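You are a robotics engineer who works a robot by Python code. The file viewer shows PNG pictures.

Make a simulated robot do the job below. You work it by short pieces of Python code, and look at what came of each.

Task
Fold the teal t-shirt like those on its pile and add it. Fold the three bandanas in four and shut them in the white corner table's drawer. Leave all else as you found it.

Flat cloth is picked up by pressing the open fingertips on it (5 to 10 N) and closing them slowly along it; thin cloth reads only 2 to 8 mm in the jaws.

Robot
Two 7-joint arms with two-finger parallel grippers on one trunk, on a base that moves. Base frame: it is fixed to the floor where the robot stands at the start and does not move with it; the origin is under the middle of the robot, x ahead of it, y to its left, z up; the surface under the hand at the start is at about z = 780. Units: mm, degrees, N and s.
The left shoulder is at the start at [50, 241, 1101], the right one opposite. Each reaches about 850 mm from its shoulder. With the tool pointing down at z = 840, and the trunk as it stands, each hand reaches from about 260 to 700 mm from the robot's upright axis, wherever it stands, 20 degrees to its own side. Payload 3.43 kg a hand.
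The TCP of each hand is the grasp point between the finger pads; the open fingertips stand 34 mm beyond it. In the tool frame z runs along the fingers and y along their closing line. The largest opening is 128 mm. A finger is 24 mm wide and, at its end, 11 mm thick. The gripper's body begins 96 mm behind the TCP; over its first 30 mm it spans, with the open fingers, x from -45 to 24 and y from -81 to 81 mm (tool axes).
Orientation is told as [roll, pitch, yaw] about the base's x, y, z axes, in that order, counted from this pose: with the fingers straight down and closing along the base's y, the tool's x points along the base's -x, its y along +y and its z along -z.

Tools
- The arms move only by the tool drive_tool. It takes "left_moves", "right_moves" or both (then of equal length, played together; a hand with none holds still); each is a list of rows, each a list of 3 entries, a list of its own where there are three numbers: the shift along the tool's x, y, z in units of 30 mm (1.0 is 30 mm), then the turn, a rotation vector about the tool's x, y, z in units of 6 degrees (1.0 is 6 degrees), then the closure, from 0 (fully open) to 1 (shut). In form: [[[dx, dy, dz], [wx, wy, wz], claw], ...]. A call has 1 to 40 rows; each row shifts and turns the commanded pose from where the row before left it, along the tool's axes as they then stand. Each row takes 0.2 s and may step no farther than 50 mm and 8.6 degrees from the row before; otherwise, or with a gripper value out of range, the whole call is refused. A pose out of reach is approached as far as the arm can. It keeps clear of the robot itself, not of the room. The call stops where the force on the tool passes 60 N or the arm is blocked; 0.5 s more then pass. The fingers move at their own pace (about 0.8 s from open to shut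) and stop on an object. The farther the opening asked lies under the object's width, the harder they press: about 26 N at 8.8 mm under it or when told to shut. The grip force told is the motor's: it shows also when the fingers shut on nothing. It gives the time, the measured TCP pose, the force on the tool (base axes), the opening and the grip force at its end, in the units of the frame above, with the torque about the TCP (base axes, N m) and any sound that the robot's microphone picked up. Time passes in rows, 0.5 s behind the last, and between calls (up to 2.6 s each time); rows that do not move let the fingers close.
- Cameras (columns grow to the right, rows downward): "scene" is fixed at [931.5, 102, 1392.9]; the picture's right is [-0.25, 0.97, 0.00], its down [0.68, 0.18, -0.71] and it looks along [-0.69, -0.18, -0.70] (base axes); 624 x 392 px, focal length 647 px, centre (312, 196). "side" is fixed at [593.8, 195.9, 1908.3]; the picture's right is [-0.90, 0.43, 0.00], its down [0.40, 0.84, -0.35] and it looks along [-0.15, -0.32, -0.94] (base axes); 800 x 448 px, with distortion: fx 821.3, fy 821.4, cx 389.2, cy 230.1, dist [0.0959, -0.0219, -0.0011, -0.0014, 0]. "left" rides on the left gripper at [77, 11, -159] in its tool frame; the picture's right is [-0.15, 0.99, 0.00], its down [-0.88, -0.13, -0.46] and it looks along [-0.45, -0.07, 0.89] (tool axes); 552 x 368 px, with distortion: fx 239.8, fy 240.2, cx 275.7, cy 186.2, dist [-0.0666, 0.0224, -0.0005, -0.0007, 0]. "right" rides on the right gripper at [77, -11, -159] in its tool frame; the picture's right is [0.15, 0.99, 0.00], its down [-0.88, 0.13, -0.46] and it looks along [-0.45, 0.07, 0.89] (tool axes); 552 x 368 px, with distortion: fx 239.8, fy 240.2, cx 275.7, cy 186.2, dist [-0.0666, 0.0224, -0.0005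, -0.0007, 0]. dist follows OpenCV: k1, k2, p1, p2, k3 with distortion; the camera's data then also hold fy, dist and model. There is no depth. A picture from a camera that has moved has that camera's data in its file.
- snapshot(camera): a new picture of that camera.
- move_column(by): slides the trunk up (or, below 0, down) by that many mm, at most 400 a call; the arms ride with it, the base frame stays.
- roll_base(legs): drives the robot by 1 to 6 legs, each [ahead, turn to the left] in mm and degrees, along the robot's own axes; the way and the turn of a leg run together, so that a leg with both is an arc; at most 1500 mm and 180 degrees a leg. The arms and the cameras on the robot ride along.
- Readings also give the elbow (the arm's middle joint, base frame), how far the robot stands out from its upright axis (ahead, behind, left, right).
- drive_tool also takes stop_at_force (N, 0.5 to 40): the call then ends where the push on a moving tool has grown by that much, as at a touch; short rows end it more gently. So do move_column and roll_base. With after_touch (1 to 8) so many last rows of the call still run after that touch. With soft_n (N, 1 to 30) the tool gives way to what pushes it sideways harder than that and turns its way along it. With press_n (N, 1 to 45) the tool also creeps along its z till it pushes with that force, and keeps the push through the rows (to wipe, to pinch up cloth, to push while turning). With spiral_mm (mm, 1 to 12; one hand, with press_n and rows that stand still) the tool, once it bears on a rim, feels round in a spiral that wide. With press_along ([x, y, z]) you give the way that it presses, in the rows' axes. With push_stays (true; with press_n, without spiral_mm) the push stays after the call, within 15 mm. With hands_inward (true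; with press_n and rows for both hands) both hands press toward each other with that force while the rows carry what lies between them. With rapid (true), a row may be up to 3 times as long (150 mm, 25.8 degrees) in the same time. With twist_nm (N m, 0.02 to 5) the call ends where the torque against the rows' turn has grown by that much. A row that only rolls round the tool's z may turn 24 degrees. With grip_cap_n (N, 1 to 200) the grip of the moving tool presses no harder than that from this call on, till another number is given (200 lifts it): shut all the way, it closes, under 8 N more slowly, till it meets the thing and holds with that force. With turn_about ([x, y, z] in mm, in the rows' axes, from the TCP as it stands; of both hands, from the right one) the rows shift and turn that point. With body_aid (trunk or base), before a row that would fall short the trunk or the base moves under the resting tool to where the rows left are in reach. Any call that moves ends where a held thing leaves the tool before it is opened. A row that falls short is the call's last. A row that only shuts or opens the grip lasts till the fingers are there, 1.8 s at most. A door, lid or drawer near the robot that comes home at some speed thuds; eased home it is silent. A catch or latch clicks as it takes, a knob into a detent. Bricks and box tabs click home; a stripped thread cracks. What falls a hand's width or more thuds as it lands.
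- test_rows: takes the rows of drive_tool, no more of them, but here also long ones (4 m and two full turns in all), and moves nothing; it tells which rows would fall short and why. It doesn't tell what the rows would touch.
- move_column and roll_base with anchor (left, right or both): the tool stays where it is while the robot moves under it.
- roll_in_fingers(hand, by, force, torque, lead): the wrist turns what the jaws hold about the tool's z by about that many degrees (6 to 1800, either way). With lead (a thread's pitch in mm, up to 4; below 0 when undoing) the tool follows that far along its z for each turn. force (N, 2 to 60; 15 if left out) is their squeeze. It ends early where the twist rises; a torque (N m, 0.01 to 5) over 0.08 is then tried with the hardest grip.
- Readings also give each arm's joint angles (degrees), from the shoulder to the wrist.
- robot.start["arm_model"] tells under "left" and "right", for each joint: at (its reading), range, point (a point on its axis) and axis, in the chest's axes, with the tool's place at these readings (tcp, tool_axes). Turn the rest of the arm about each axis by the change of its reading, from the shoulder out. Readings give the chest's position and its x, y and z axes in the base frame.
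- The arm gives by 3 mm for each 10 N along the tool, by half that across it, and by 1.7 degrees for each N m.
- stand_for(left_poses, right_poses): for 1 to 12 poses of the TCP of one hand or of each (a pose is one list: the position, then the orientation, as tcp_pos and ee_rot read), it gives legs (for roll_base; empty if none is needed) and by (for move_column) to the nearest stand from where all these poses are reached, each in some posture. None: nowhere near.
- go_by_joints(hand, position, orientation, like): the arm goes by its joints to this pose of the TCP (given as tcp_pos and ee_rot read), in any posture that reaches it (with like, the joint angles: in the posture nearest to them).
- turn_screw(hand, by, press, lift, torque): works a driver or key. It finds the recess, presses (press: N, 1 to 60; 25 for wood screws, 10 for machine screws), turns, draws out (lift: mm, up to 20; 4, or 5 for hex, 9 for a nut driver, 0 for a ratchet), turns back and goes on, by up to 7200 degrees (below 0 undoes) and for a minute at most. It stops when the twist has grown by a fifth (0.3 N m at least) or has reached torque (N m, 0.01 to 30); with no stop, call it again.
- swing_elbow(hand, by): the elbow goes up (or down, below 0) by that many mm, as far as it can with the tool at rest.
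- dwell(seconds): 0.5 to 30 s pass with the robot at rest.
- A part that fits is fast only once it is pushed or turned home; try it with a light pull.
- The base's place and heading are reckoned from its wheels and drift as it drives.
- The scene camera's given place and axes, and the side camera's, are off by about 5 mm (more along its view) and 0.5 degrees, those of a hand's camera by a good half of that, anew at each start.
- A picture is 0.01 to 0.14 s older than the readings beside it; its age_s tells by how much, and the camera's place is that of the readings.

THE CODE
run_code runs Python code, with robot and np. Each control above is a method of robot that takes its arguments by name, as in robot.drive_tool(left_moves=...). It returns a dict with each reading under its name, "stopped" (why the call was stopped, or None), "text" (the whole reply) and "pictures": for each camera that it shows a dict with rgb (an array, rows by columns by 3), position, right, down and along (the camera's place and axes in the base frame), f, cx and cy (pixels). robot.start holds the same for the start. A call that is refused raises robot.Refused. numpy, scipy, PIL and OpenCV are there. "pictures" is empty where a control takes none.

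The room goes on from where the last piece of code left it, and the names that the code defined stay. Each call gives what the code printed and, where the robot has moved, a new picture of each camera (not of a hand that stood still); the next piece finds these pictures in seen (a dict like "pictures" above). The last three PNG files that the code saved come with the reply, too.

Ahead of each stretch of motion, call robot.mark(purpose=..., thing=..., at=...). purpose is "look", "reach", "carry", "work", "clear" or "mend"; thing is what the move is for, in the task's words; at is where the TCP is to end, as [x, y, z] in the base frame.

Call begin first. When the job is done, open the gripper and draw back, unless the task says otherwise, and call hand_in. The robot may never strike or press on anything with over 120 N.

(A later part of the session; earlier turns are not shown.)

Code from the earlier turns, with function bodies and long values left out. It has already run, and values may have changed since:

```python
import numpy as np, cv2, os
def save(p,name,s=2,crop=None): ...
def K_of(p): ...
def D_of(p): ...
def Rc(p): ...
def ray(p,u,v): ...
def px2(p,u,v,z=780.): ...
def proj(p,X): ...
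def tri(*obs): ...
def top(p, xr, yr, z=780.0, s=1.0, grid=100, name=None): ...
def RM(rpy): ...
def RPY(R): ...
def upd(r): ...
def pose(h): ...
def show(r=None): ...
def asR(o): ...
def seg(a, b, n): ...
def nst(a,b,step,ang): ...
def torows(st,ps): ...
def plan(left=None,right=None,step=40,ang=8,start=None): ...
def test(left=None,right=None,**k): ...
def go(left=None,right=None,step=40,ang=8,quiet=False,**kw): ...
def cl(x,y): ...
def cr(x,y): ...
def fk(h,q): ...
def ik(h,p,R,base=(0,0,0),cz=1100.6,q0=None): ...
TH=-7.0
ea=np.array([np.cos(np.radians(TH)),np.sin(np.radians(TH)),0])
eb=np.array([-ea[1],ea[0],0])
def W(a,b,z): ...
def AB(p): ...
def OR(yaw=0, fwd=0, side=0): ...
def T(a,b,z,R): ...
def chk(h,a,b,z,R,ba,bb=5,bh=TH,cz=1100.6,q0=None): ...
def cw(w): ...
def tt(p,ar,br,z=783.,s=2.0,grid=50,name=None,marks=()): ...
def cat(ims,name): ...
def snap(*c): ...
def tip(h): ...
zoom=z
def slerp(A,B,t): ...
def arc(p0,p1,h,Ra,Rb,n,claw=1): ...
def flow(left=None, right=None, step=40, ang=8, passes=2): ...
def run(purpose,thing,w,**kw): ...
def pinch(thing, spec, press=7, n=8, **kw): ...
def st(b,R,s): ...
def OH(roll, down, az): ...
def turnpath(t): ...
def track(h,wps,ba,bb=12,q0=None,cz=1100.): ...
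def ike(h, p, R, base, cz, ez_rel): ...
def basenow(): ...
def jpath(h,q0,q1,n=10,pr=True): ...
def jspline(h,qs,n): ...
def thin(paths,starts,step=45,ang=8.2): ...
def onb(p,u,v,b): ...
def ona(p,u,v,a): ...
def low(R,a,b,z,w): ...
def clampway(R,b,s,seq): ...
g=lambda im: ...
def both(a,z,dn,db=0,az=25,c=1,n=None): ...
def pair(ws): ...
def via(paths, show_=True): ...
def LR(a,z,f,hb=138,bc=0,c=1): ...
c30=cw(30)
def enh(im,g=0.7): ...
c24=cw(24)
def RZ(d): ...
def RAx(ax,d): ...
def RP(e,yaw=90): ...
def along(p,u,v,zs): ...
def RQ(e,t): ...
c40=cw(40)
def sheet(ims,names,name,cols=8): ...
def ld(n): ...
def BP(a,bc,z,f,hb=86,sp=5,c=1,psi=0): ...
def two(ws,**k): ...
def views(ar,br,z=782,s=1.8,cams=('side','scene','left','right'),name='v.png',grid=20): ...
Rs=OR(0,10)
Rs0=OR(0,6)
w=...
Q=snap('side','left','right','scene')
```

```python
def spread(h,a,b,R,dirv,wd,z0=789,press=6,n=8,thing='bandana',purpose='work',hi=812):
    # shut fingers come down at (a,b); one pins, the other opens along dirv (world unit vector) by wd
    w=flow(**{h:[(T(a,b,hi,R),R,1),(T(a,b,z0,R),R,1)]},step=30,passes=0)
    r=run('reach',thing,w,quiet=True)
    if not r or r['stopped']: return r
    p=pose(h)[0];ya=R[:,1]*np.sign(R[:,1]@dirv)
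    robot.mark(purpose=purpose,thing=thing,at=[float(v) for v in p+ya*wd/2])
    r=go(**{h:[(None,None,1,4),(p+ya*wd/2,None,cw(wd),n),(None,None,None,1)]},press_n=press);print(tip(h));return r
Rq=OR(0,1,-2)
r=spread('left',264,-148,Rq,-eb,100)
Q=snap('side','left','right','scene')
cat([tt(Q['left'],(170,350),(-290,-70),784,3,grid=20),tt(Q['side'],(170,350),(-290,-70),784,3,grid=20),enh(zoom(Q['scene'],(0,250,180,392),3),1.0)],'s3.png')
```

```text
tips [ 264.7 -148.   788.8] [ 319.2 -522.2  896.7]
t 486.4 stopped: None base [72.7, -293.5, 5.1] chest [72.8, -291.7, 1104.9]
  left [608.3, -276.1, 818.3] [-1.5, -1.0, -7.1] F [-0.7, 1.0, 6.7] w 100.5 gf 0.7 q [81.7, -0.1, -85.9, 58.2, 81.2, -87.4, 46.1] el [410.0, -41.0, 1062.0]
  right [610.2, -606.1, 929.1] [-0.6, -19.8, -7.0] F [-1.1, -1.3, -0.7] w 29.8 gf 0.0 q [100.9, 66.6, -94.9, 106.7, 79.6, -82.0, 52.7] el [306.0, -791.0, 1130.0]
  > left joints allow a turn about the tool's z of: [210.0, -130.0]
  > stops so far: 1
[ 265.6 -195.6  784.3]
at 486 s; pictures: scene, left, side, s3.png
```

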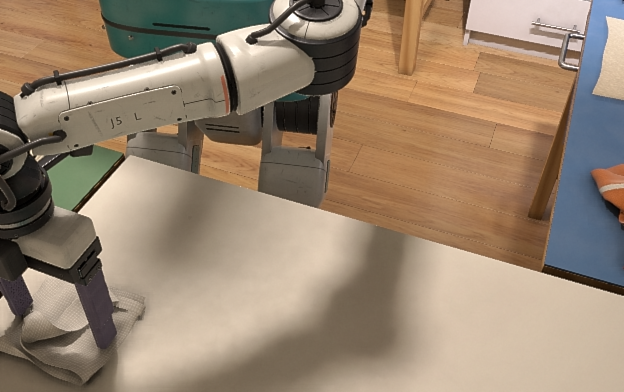

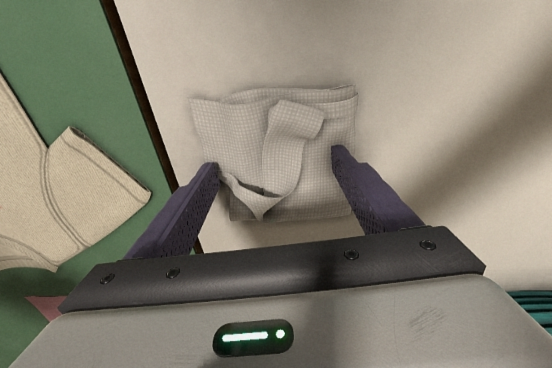

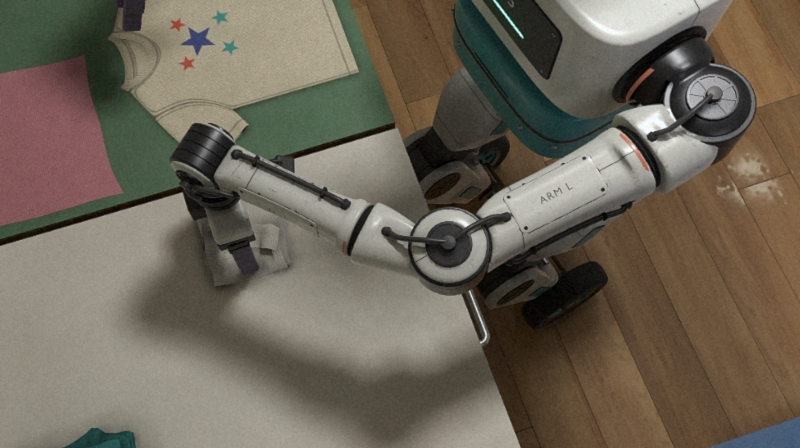

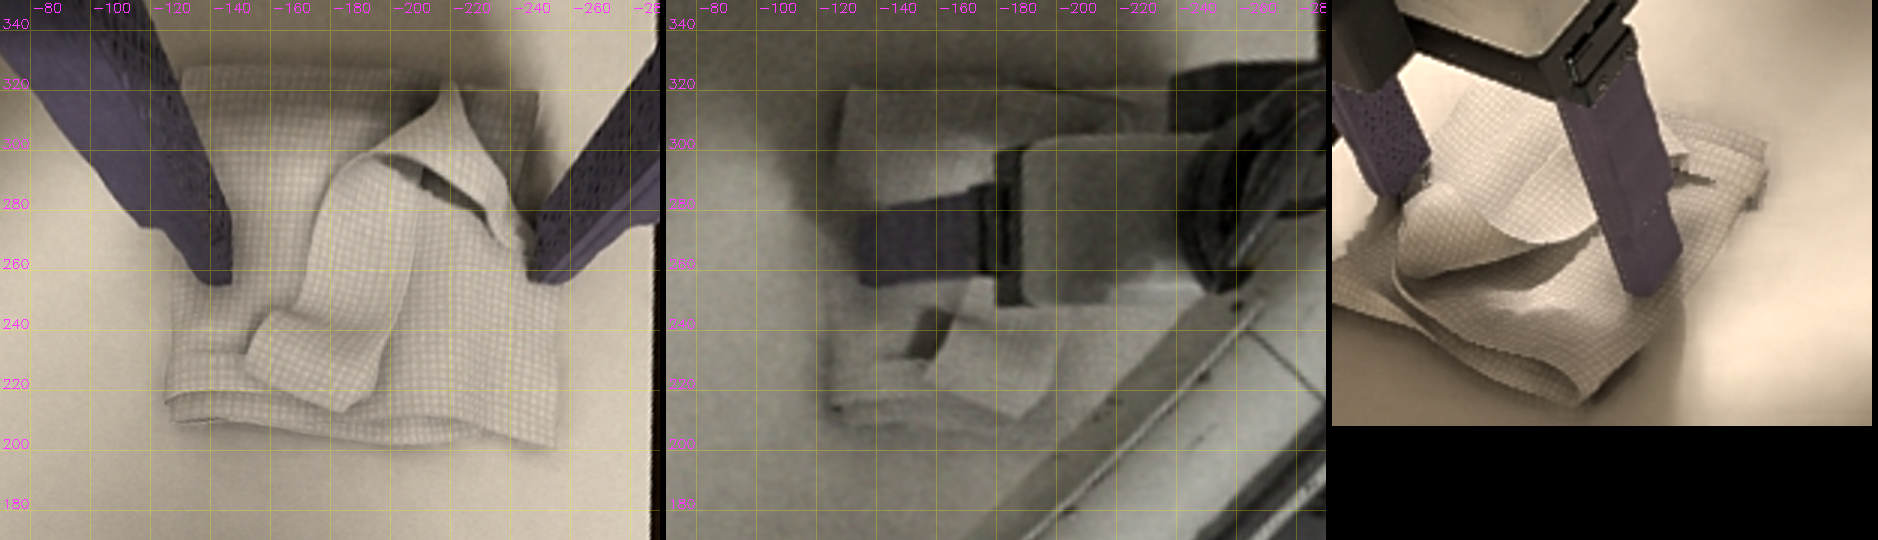

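```python
Rq=OR(0,1,-1)
r=run('work','bandana',{'left':[(T(262,-190,822,Rq),Rq,cw(100),2),(T(246,-146,824,Rq),Rq,1,3)]},quiet=True)
r=spread('left',244,-139,Rq,-eb,110,z0=791)
Q=snap('side','left','right','scene')
cat([tt(Q['left'],(170,350),(-290,-70),784,3,grid=20),tt(Q['side'],(170,350),(-290,-70),784,3,grid=20),enh(zoom(Q['scene'],(0,250,180,392),3),1.0)],'s1.png')
```

```text
tips [ 245.3 -147.2  820.9] [ 319.  -522.4  896.8]
tips [ 244.5 -139.   790.7] [ 319.  -522.3  896.8]
t 492.4 stopped: None base [72.7, -293.5, 5.1] chest [72.8, -291.7, 1104.9]
  left [587.3, -273.3, 817.3] [-0.3, -1.2, -7.0] F [0.9, -0.4, 4.5] w 109.4 gf 0.6 q [80.9, 2.7, -85.7, 66.2, 79.4, -88.8, 51.4] el [409.0, -26.0, 1057.0]
  right [610.2, -606.1, 929.1] [-0.6, -19.8, -7.0] F [-0.4, -0.7, -0.9] w 29.8 gf 0.0 q [100.9, 66.6, -94.9, 106.7, 79.6, -82.0, 52.7] el [306.0, -791.0, 1130.0]
  > left joints allow a turn about the tool's z of: [220.0, -120.0]
  > stops so far: 1
[ 244.5 -194.7  783.3]
at 492 s; pictures: scene, left, side, s1.png
```

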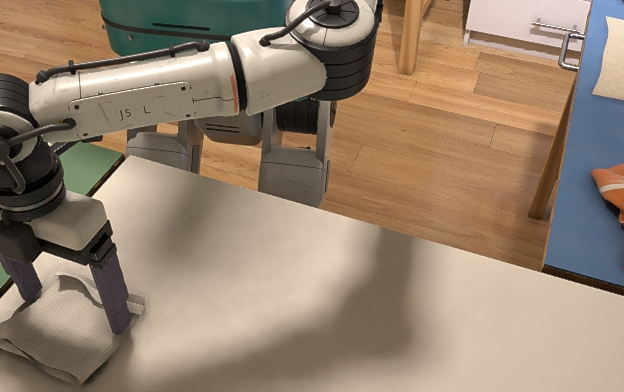

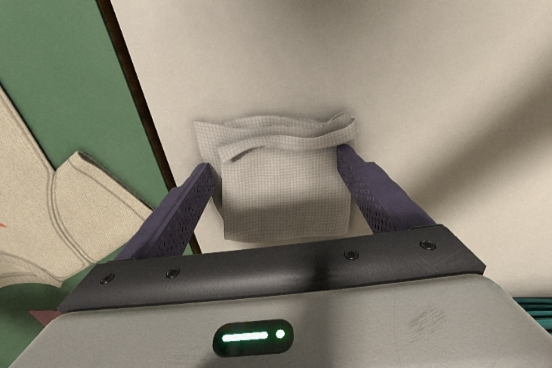

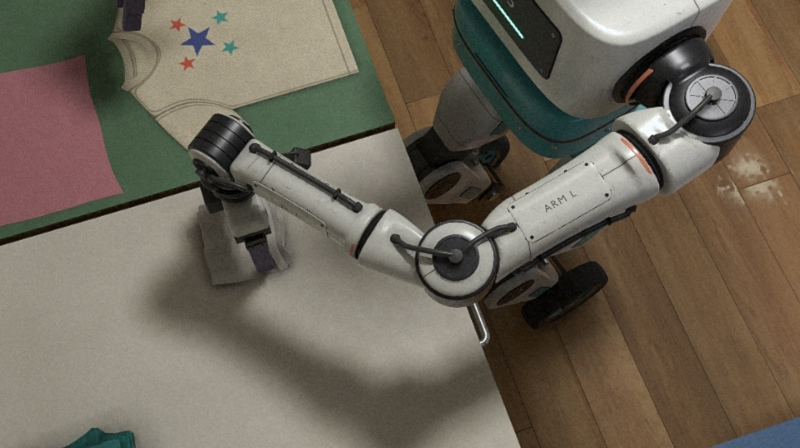

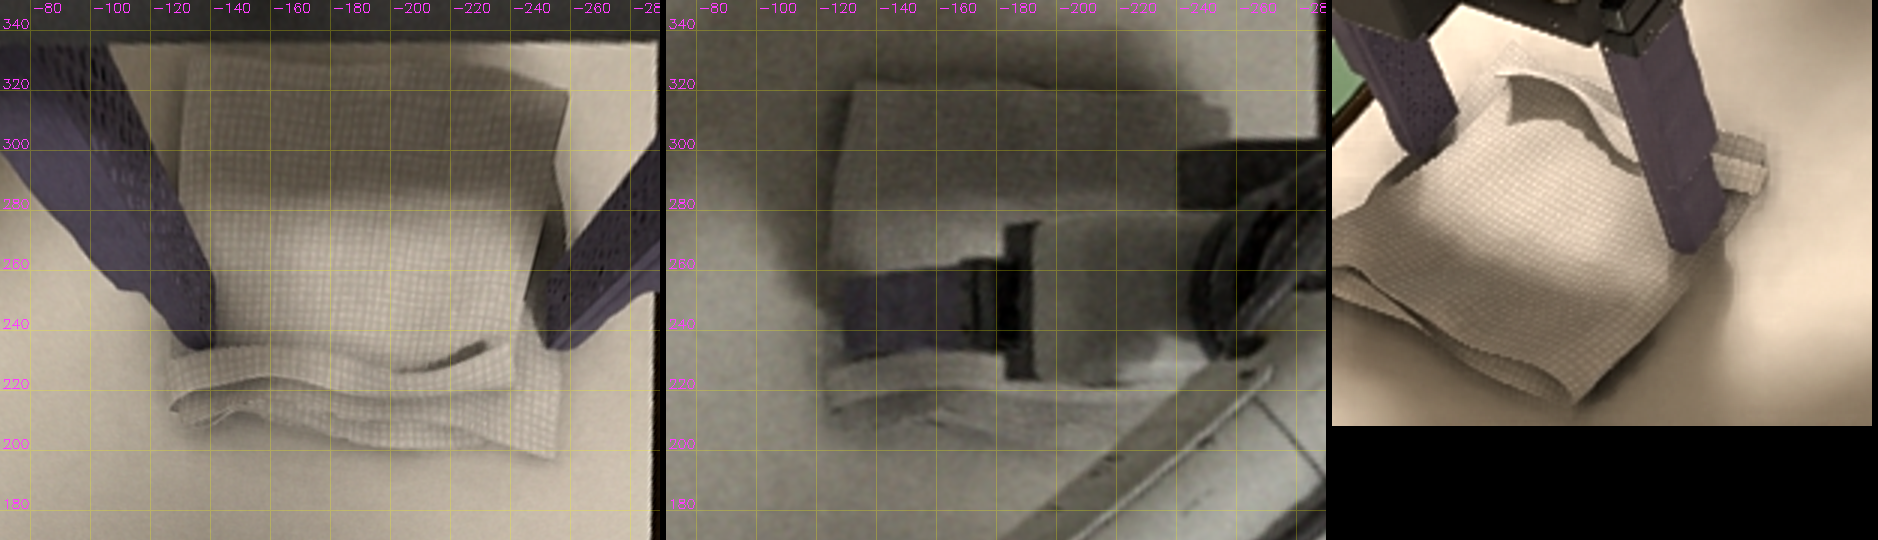

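```python
Rq2=OR(-90,-1,0)
r=run('work','bandana',flow(left=[(T(246,-198,822,Rq),Rq,cw(100)),(T(253,-220,826,Rq2),Rq2,1)],passes=0),quiet=True)
r=spread('left',253,-222,Rq2,-ea,50,z0=790,n=6)
Rl_=RZ(-20)@OR(0,20)
r=run('clear','bandana',flow(left=[(T(232,-222,825,Rq2),Rq2,cw(50)),(T(300,-225,890,Rl_),Rl_,c30)],passes=1))
Q=snap('side','left','right','scene')
cat([tt(Q['left'],(170,350),(-290,-70),784,3,grid=20),tt(Q['side'],(170,350),(-290,-70),784,3,grid=20),enh(zoom(Q['scene'],(0,250,180,392),3),1.0)],'s2.png')
```

```text
tips [ 252.7 -219.1  824.2] [ 318.9 -522.4  896.9]
tips [ 253.5 -222.4  789. ] [ 319.  -522.4  896.8]
t 498.8 stopped: None base [72.7, -293.5, 5.1] chest [73.2, -291.7, 1105.0]
  left [568.5, -299.2, 818.3] [-0.8, 0.4, -96.8] F [-0.1, -0.2, 0.3] w 50.6 gf 0.0 q [82.1, -1.3, -87.7, 65.0, 82.2, -89.6, -35.6] el [410.0, -48.0, 1063.0]
  right [610.5, -606.1, 928.8] [-0.6, -19.7, -7.0] F [-0.2, -1.2, -0.4] w 29.8 gf 0.0 q [100.9, 66.6, -94.9, 106.7, 79.6, -82.0, 52.7] el [306.0, -791.0, 1130.0]
  > left joints allow a turn about the tool's z of: [130.0, -210.0]
  > stops so far: 1
[ 227.8 -222.3  784.3]
t 502.0 stopped: None base [72.7, -293.5, 5.1] chest [73.3, -291.7, 1104.8]
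  left [629.2, -304.7, 921.5] [-0.5, -20.0, -27.1] F [-0.4, 0.3, -1.1] w 29.4 gf 0.0 q [87.6, 5.8, -79.4, 75.3, 73.5, -83.1, 36.6] el [411.0, -9.0, 1096.0]
  right [610.5, -606.0, 928.7] [-0.6, -19.7, -7.0] F [-0.3, -0.9, -0.7] w 29.8 gf 0.1 q [100.9, 66.6, -94.9, 106.7, 79.6, -82.0, 52.7] el [306.0, -791.0, 1130.0]
  > left joints allow a turn about the tool's z of: [210.0, -140.0]
  > stops so far: 1
tips [ 300.1 -224.9  889.6] [ 318.9 -522.3  896.7]
at 502 s; pictures: scene, left, side, s2.png
```

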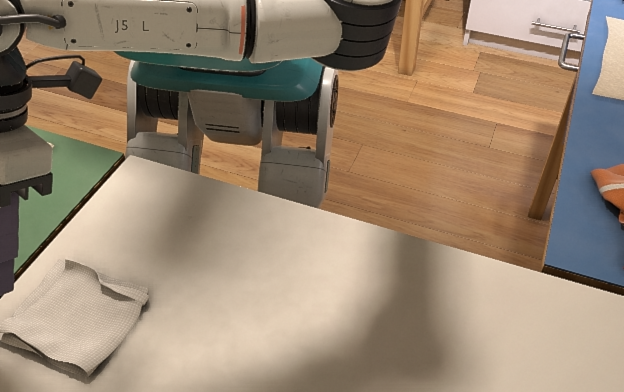

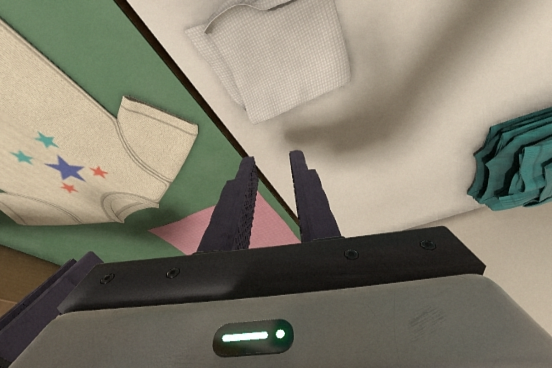

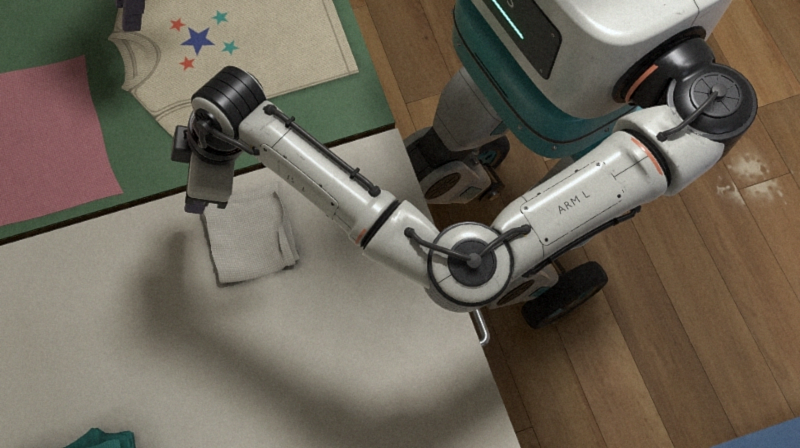

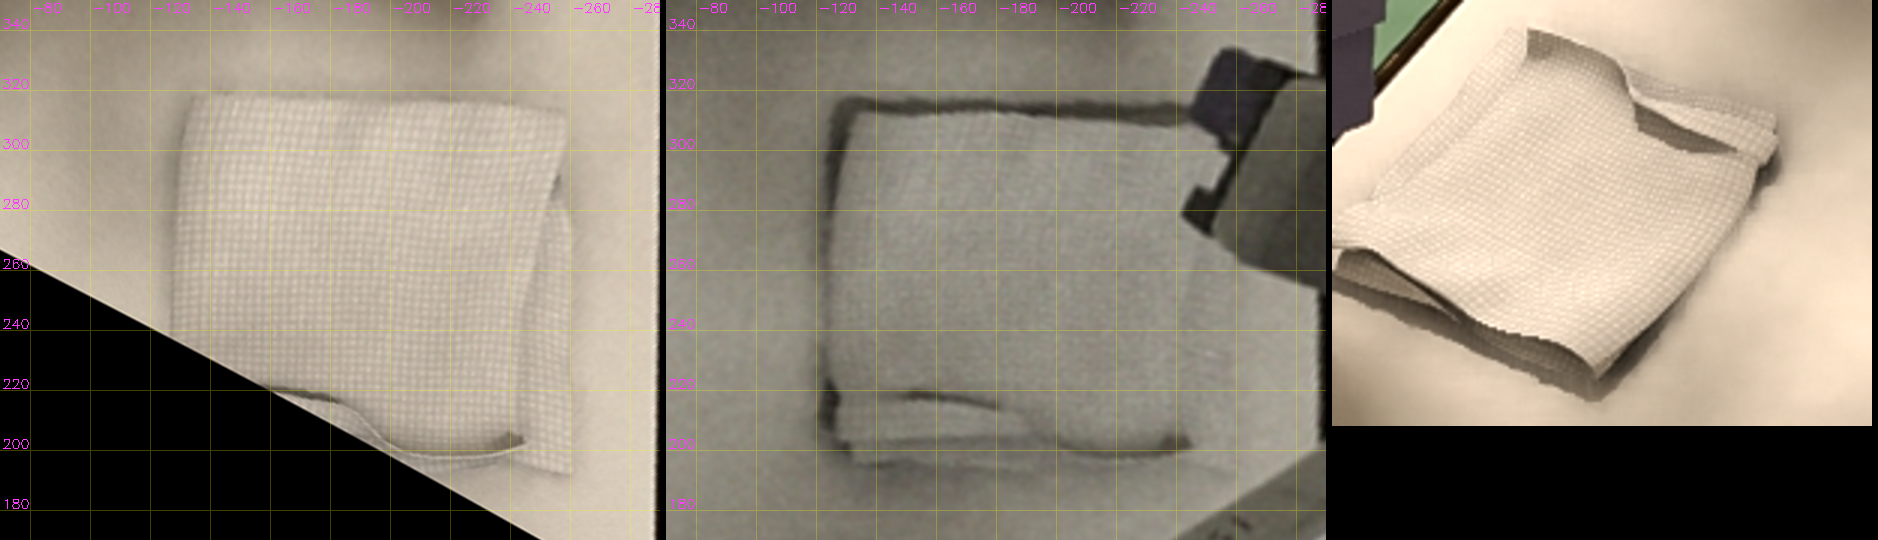

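```python
robot.mark(purpose='reach',thing='bandana',at=[float(v) for v in W(432,-537,865)])
r=upd(robot.roll_base(legs=[[0,-20]]));print(r['stopped'],r['robot x, y, heading'],AB(np.array(r['chest position'])),tip('left'),tip('right'))
RpL=RZ(-10)@OR(0,26);RpR=RZ(-3)@OR(0,27)
w=flow(left=[(T(400,-345,880,RpL),RpL,c30),(T(438,-340,835,RpL),RpL,c30)],right=[(T(370,-560,885,RpR),RpR,c30),(T(440,-538,835,RpR),RpR,c30)])
r=run('reach','bandana',w)
Q=snap('side','left','right')
cat([tt(Q['left'],(340,520),(-440,-260),781,3,grid=20),tt(Q['right'],(340,520),(-620,-440),781,3,grid=20)],'s1.png')
```

```text
None [71.9, -289.6, -15.3] [-264.2 -275.6 1104.8] [ 282.3 -422.3  889.7] [ 198.3 -708.3  896.6]
t 506.1 stopped: None base [71.9, -289.6, -15.4] chest [73.0, -291.8, 1104.9]
  left [747.6, -437.9, 865.5] [-0.1, -25.8, -17.1] F [0.0, -2.3, -0.5] w 29.4 gf 0.0 q [83.3, 2.7, -80.9, 47.9, 61.3, -73.1, 44.9] el [482.0, -158.0, 1072.1]
  right [724.9, -634.7, 865.5] [0.0, -26.7, -10.0] F [-2.3, -0.4, 0.0] w 29.8 gf 0.1 q [87.9, 17.5, -91.9, 50.4, 76.5, -63.5, 31.3] el [329.0, -688.0, 1093.0]
  > left joints allow a turn about the tool's z of: [220.0, -130.0]
  > right joints allow a turn about the tool's z of: [140.0, -200.0]
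  > stops so far: 1
tips [ 437.5 -341.   834.9] [ 439.7 -537.3  835.1]
at 506 s; pictures: scene, right, left, side, s1.png
```

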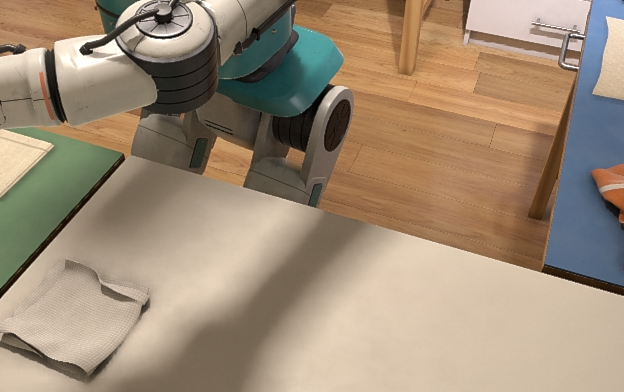

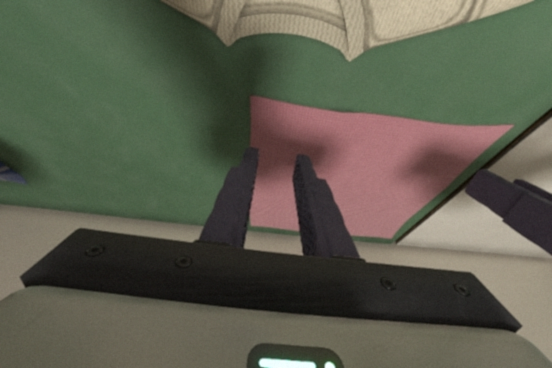

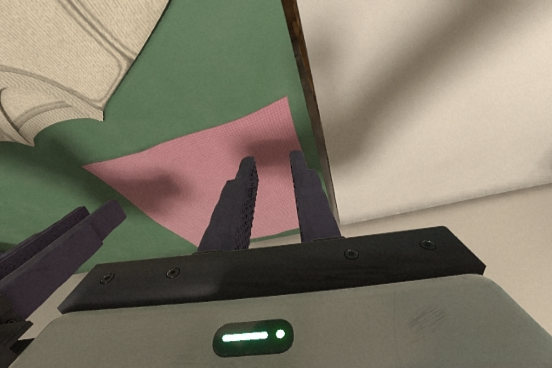

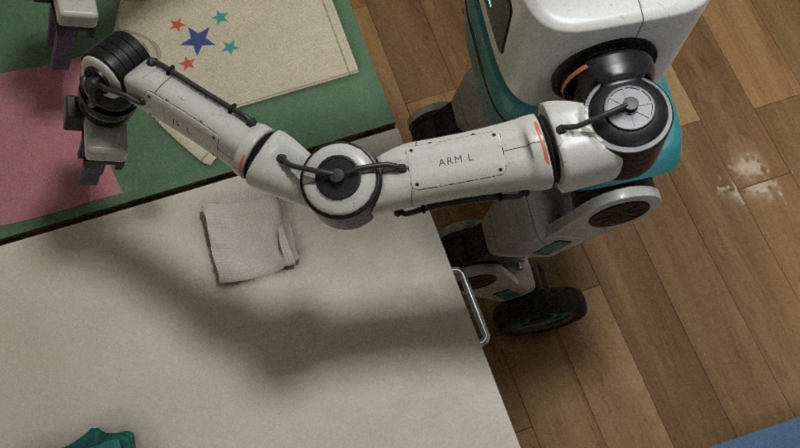

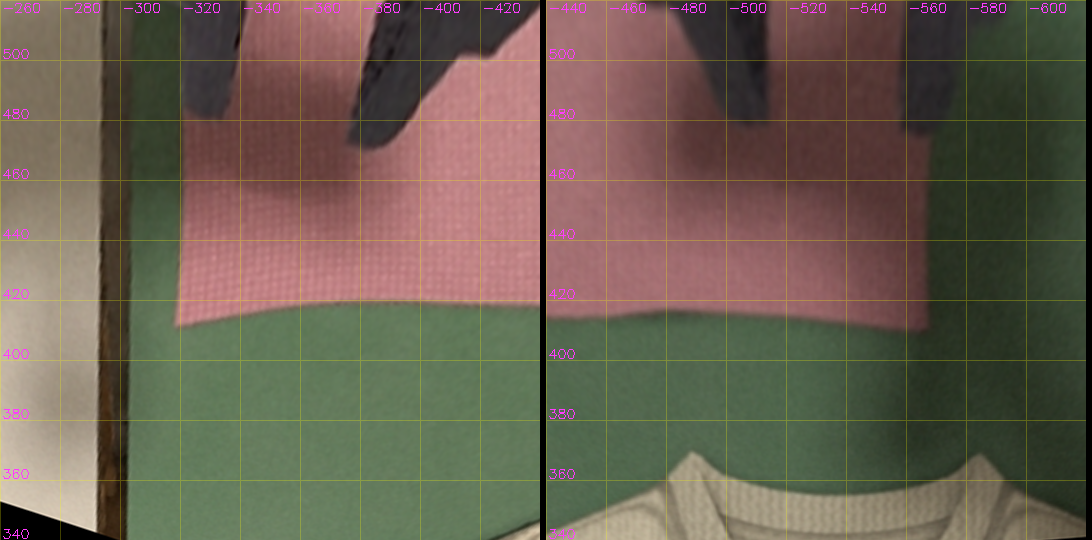

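```python
r=pinch('bandana',{'left':(440,-346,792,RpL,-14*RpL[:,1]),'right':(434,-540,792,RpR,14*RpR[:,1])},press=7,n=9)
Q=snap('side','left','right')
cat([enh(zoom(Q['left'],(150,80,400,250),3)),enh(zoom(Q['right'],(150,80,400,250),3))],'s2.png')
```

```text
t 510.6 stopped: None base [72.0, -289.6, -15.4] chest [71.9, -291.3, 1109.0]
  left [751.4, -457.9, 816.7] [0.3, -26.4, -17.0] F [-0.8, 0.7, 9.8] w 1.9 gf 25.9 q [78.7, -4.6, -81.5, 35.6, 58.2, -66.1, 42.4] el [465.0, -195.0, 1052.0]
  right [726.9, -624.8, 816.7] [-0.4, -27.8, -9.9] F [-0.7, -3.2, 6.1] w 1.9 gf 21.6 q [82.9, 15.6, -93.7, 48.7, 73.1, -57.6, 33.7] el [332.0, -679.0, 1070.0]
  > left joints allow a turn about the tool's z of: [210.0, -130.0]
  > right joints allow a turn about the tool's z of: [140.0, -200.0]
  > stops so far: 1
tips [ 444.1 -360.2  786.2] [ 441.  -527.4  786.6]
at 511 s; pictures: scene, right, left, side, s2.png
```

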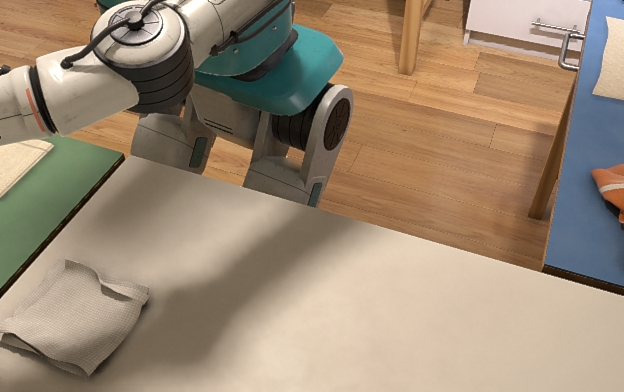

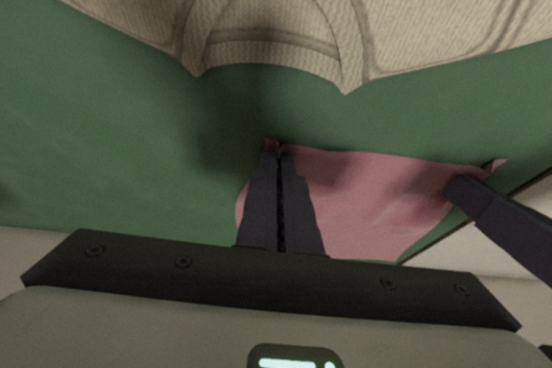

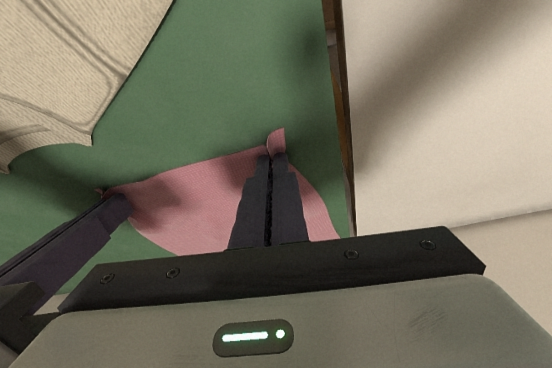

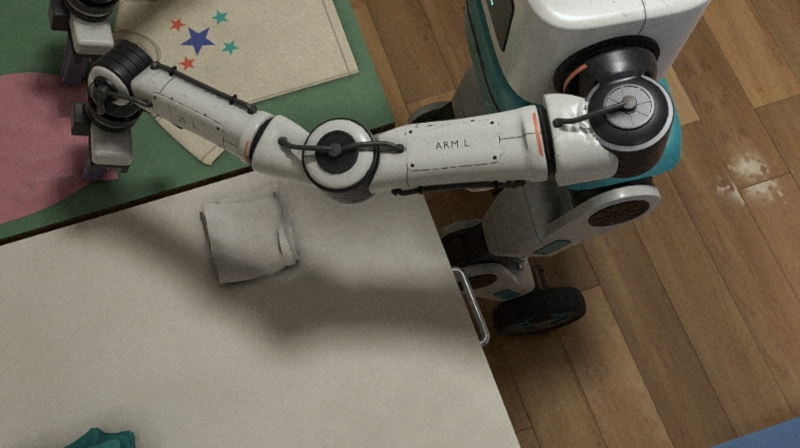

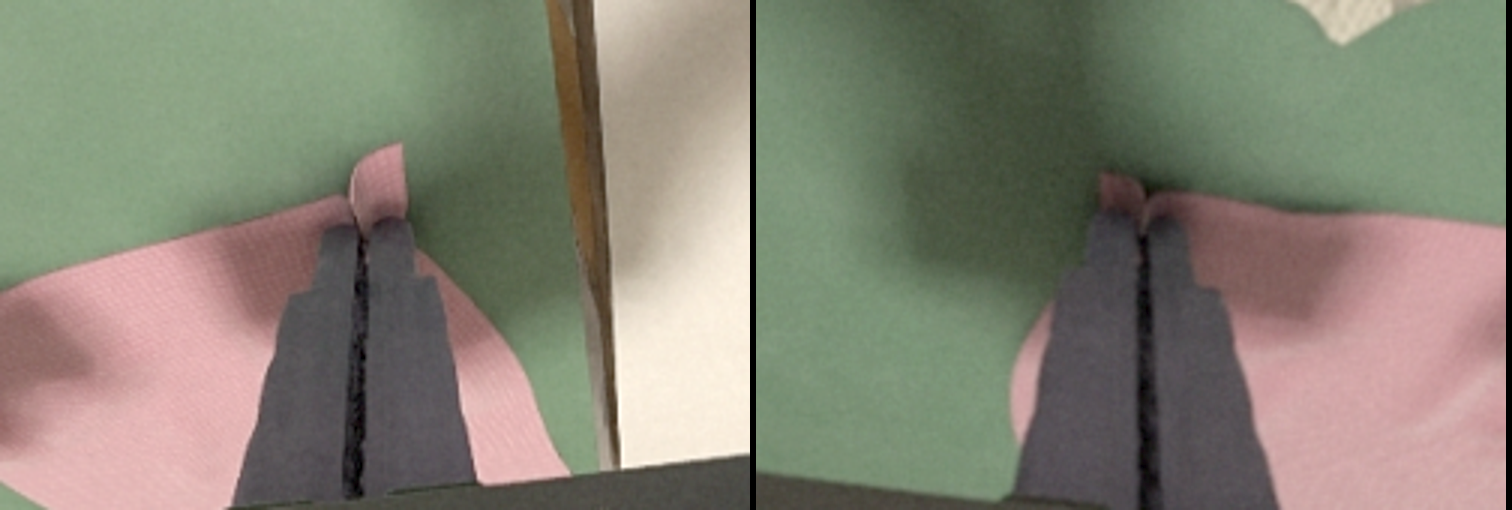

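```python
import inspect
Q=snap('side','scene','left','right')
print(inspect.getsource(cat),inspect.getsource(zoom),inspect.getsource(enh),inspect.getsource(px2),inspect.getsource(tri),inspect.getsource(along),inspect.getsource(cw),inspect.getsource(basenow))
show()
cat([Q['side']['rgb'],Q['scene']['rgb']],'s1.png')
cat([Q['left']['rgb'],Q['right']['rgb']],'s2.png')
print(tip('left'),tip('right'))
```

```text
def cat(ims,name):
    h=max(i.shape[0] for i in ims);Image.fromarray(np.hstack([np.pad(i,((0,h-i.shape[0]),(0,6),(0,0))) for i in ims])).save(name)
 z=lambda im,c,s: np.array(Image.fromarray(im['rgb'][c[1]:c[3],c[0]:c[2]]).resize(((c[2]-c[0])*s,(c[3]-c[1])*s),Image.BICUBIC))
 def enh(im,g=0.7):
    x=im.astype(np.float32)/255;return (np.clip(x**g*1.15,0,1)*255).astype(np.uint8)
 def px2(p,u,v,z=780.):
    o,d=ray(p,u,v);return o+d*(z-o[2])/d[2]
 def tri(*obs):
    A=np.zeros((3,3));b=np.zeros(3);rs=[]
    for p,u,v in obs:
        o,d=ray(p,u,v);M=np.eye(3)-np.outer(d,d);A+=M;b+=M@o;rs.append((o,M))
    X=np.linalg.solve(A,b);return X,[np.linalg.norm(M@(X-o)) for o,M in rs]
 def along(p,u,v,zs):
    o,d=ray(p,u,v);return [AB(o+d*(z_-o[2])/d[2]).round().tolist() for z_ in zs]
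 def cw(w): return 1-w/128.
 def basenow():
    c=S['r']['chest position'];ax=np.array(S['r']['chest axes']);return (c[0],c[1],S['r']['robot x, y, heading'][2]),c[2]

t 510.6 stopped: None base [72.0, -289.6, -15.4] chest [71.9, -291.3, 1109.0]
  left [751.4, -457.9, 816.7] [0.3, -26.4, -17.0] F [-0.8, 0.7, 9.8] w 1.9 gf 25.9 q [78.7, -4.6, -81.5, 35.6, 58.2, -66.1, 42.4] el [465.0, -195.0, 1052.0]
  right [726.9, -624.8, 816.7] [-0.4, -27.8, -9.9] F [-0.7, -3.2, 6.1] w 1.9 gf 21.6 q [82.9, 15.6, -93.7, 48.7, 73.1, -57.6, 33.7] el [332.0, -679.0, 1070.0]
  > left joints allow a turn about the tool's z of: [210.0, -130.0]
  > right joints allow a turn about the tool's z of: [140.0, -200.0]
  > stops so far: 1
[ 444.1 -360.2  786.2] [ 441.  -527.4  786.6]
at 511 s; pictures: s1.png, s2.png
```

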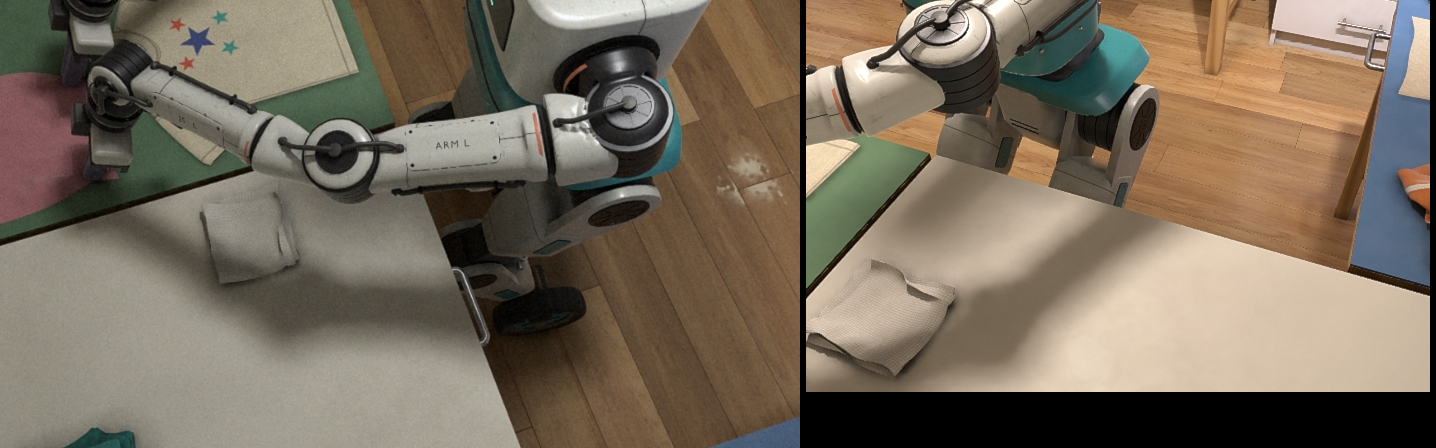

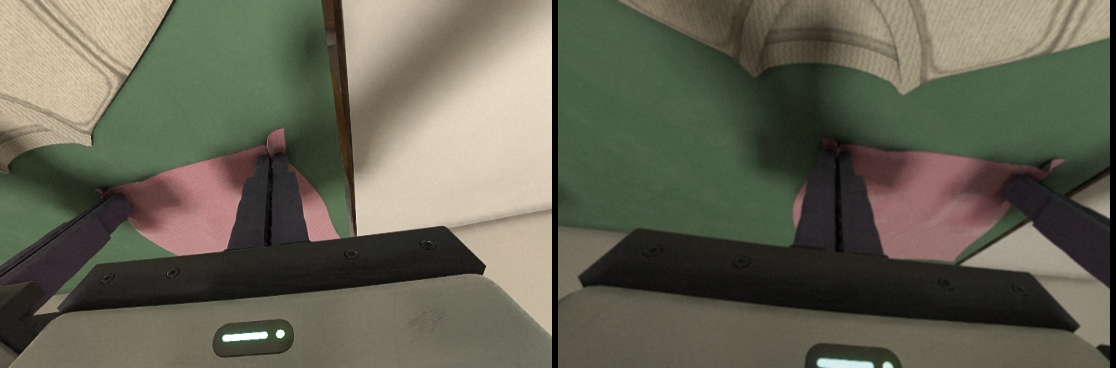

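```python
views((350,750),(-640,-260),z=782,s=1.2,name='s3.png',grid=50)
import glob,os
fs=sorted(glob.glob('*'),key=os.path.getmtime); print(fs[-40:])
```

```text
['now.json', 'printed.txt', 's.png', 'l.png', 'r.png', 'b.png', 'c.png', 'a.png', 'd.png', 'e.png', 'sheet1.png', 'sheet2.png', 'green.png', 'pics', 's1.png', 's2.png', 's3.png']
at 511 s; pictures: s3.png
```

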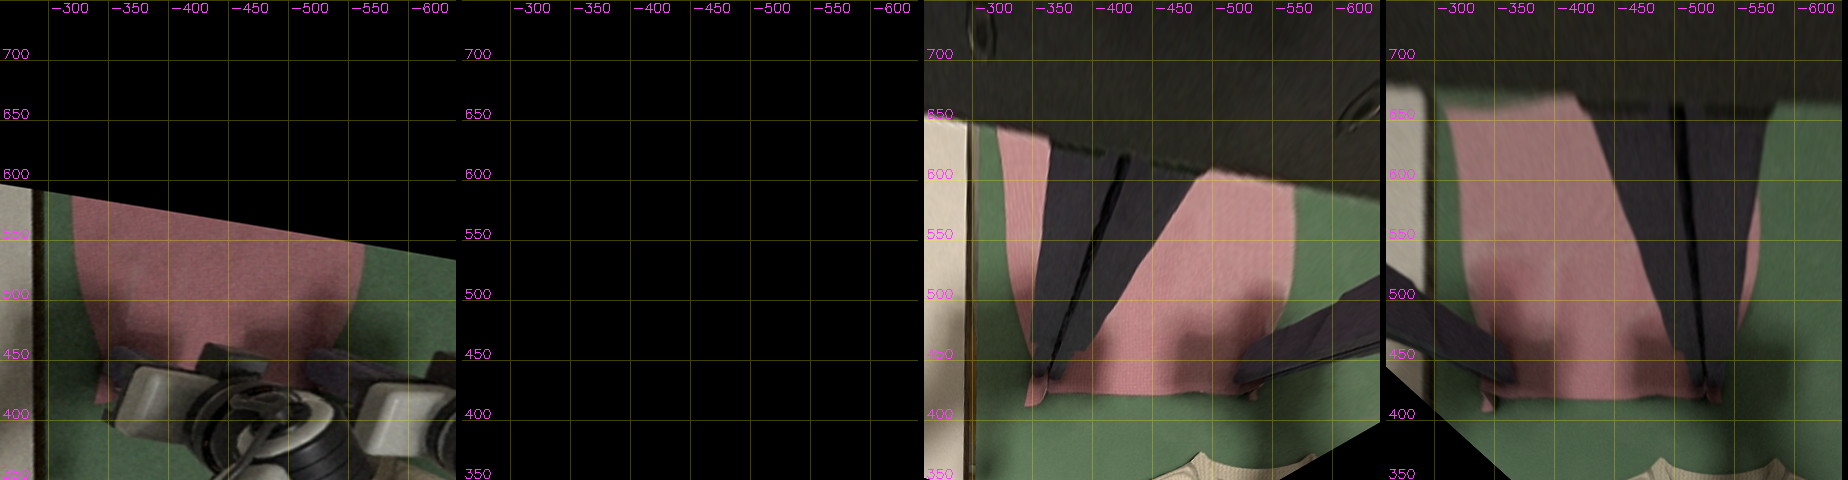

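```python
ws=[BP(446,-444,850,29,hb=84,psi=-1),BP(448,-444,1000,38,hb=85,psi=-2),BP(430,-440,1075,42,hb=85,psi=-4),BP(300,-395,1080,38,hb=85,psi=-12),BP(215,-350,1078,34,hb=85,psi=-18)]
w=two(ws,step=26)
print(len(w['left']))
r=run('carry','pink bandana',w)
```

```text
22
t 515.5 stopped: None base [72.0, -289.6, -15.4] chest [73.4, -291.9, 1108.9]
  left [559.9, -336.1, 1100.9] [-5.9, -33.6, -21.6] F [-0.7, -0.8, -2.6] w 1.9 gf 26.4 q [98.3, 31.6, -62.5, 111.5, 77.8, -100.9, 67.6] el [483.0, -1.0, 1158.0]
  right [487.5, -497.7, 1103.4] [6.4, -33.2, -28.5] F [0.8, -0.2, 0.6] w 1.9 gf 21.2 q [116.6, 30.0, -80.7, 113.7, 86.5, -98.5, 94.0] el [261.0, -736.0, 1236.0]
  > left joints allow a turn about the tool's z of: [240.0, -110.0]
  > right joints allow a turn about the tool's z of: [80.0, -260.0]
  > stops so far: 1
tips [ 241.5 -268.3 1072.7] [ 190.7 -432.7 1075.1]
at 515 s; pictures: scene, right, left, side
```

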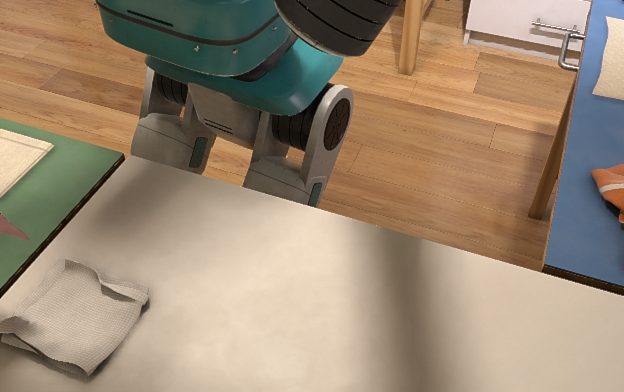

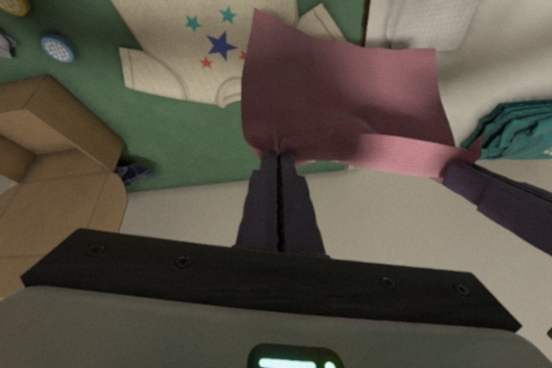

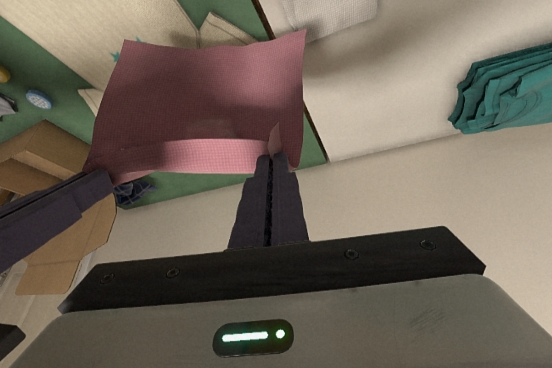

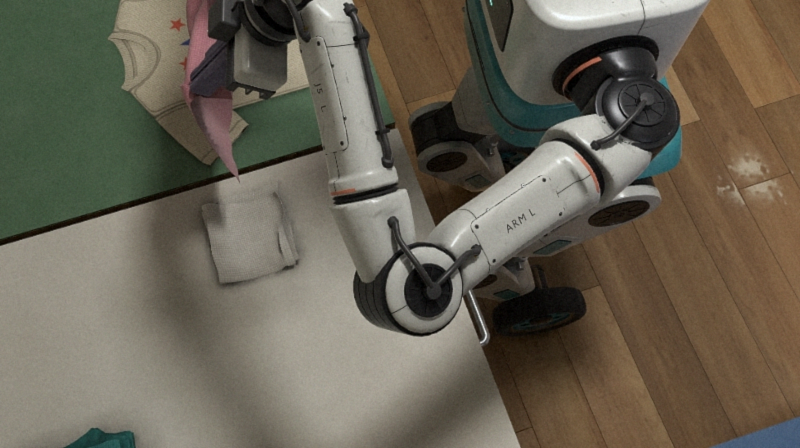

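```python
robot.mark(purpose='carry',thing='pink bandana',at=[float(v) for v in W(50,-220,1105)])
r=upd(robot.roll_base(legs=[[-130,25]]));show(r);print(tip('left'),tip('right'))
bs,cz=basenow();print(AB(np.array([bs[0],bs[1],0])),bs[2]-TH,cz)
Q=snap('side','scene','left','right')
cat([Q['side']['rgb'],Q['scene']['rgb']],'s1.png')
cat([Q['left']['rgb'],Q['right']['rgb']],'s2.png')
```

```text
t 517.2 stopped: None base [-53.7, -284.2, 9.7] chest [-55.6, -286.9, 1108.9]
  left [404.2, -121.5, 1101.4] [-5.9, -33.6, 3.3] F [-0.2, -1.2, -0.6] w 1.9 gf 26.1 q [98.4, 31.5, -62.5, 111.4, 77.8, -100.9, 67.5] el [193.0, 150.0, 1158.0]
  right [407.2, -298.4, 1103.3] [6.5, -33.1, -3.5] F [-0.1, -0.4, -0.5] w 1.9 gf 21.8 q [116.5, 30.0, -80.7, 113.6, 86.4, -98.5, 93.9] el [302.0, -610.0, 1236.0]
  > stops so far: 1
[  62.6  -66.3 1073.2] [  86.3 -236.4 1075. ]
[-392.6 -286.4    0. ] 16.7 1108.9
at 517 s; pictures: scene, right, left, side, s1.png, s2.png
```

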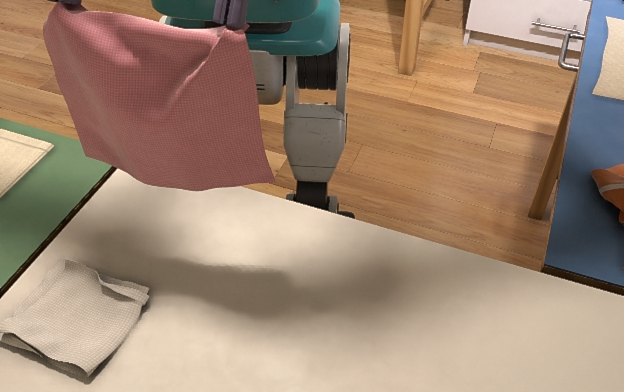

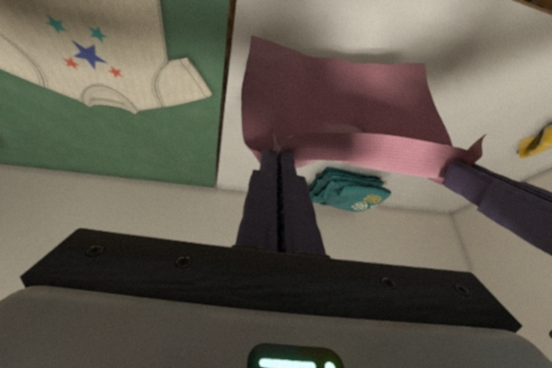

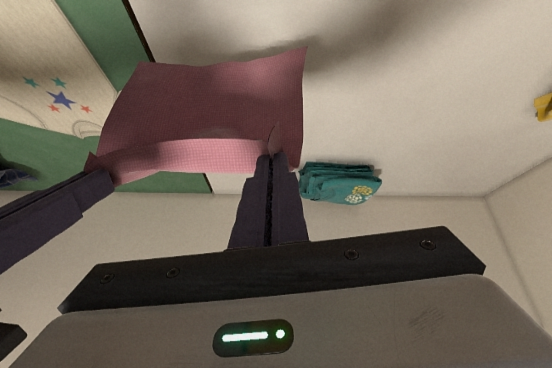

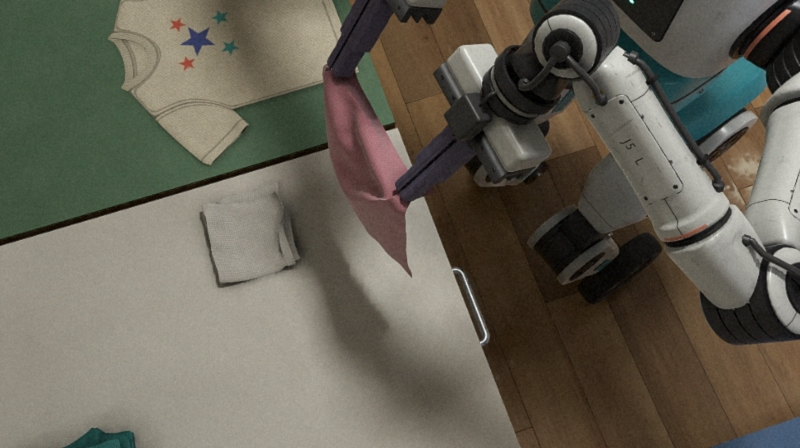

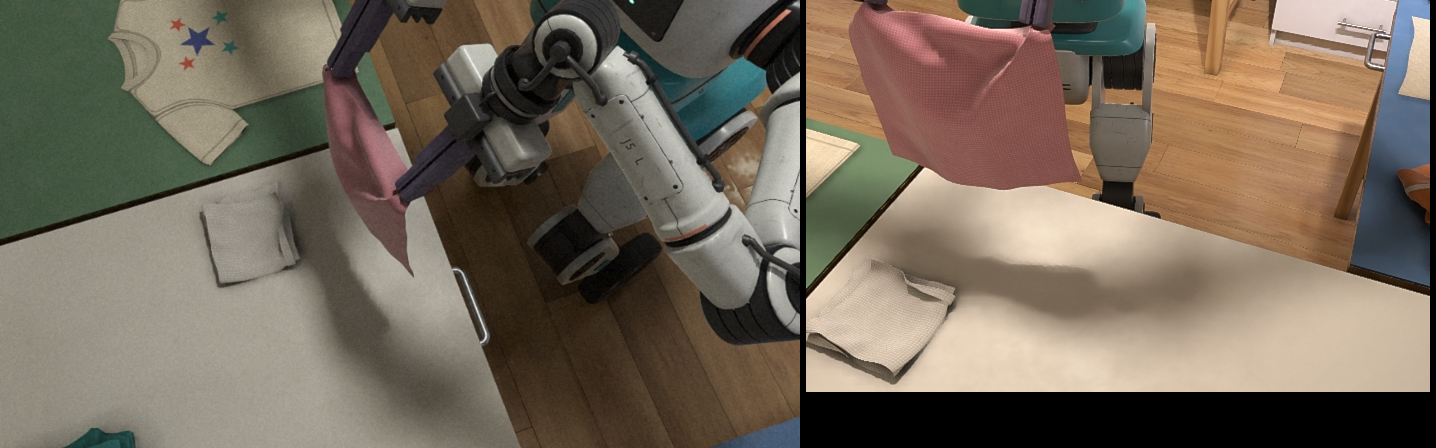

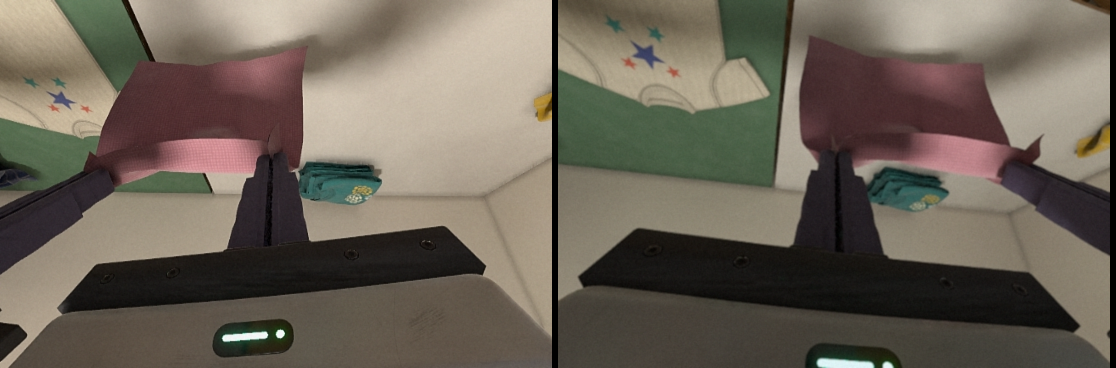

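```python
for nm,obs in (('LL',[(Q['scene'],275,182),(Q['side'],413,276),(Q['left'],306,47),(Q['right'],426,63)]),('LR',[(Q['scene'],85,155),(Q['left'],137,62),(Q['right'],252,37)])):
    X,e=tri(*obs);print(nm,AB(X),np.round(e,1))
# table edge by the hand cameras
print(AB(px2(Q['side'],398,128)),AB(px2(Q['side'],519,447)))
for a_,z_,f_ in ((-45,1050,22),(-45,985,18),(-45,985,10)):
    ws=[BP(20,-147,1070,28,hb=85,psi=3),BP(a_,-143,z_,f_,hb=85)]
    w=two(ws,step=26);m=plan(w['left'],w['right'],48,8.4);print(a_,z_,f_,robot.test_rows(**m)['text'][:400])
```

```text
LL [ 62.1 -22.  888.1] [9.  2.7 7.8 2.9]
LR [  90.8 -260.1  876.6] [7.4 4.9 3.7]
[  -7.7 -289.2  780. ] [ -8.3 212.3 780. ]
-45 1050 22 every row is in reach
-45 985 18 every row is in reach
-45 985 10 every row is in reach
at 519 s; pictures: scene, side
```

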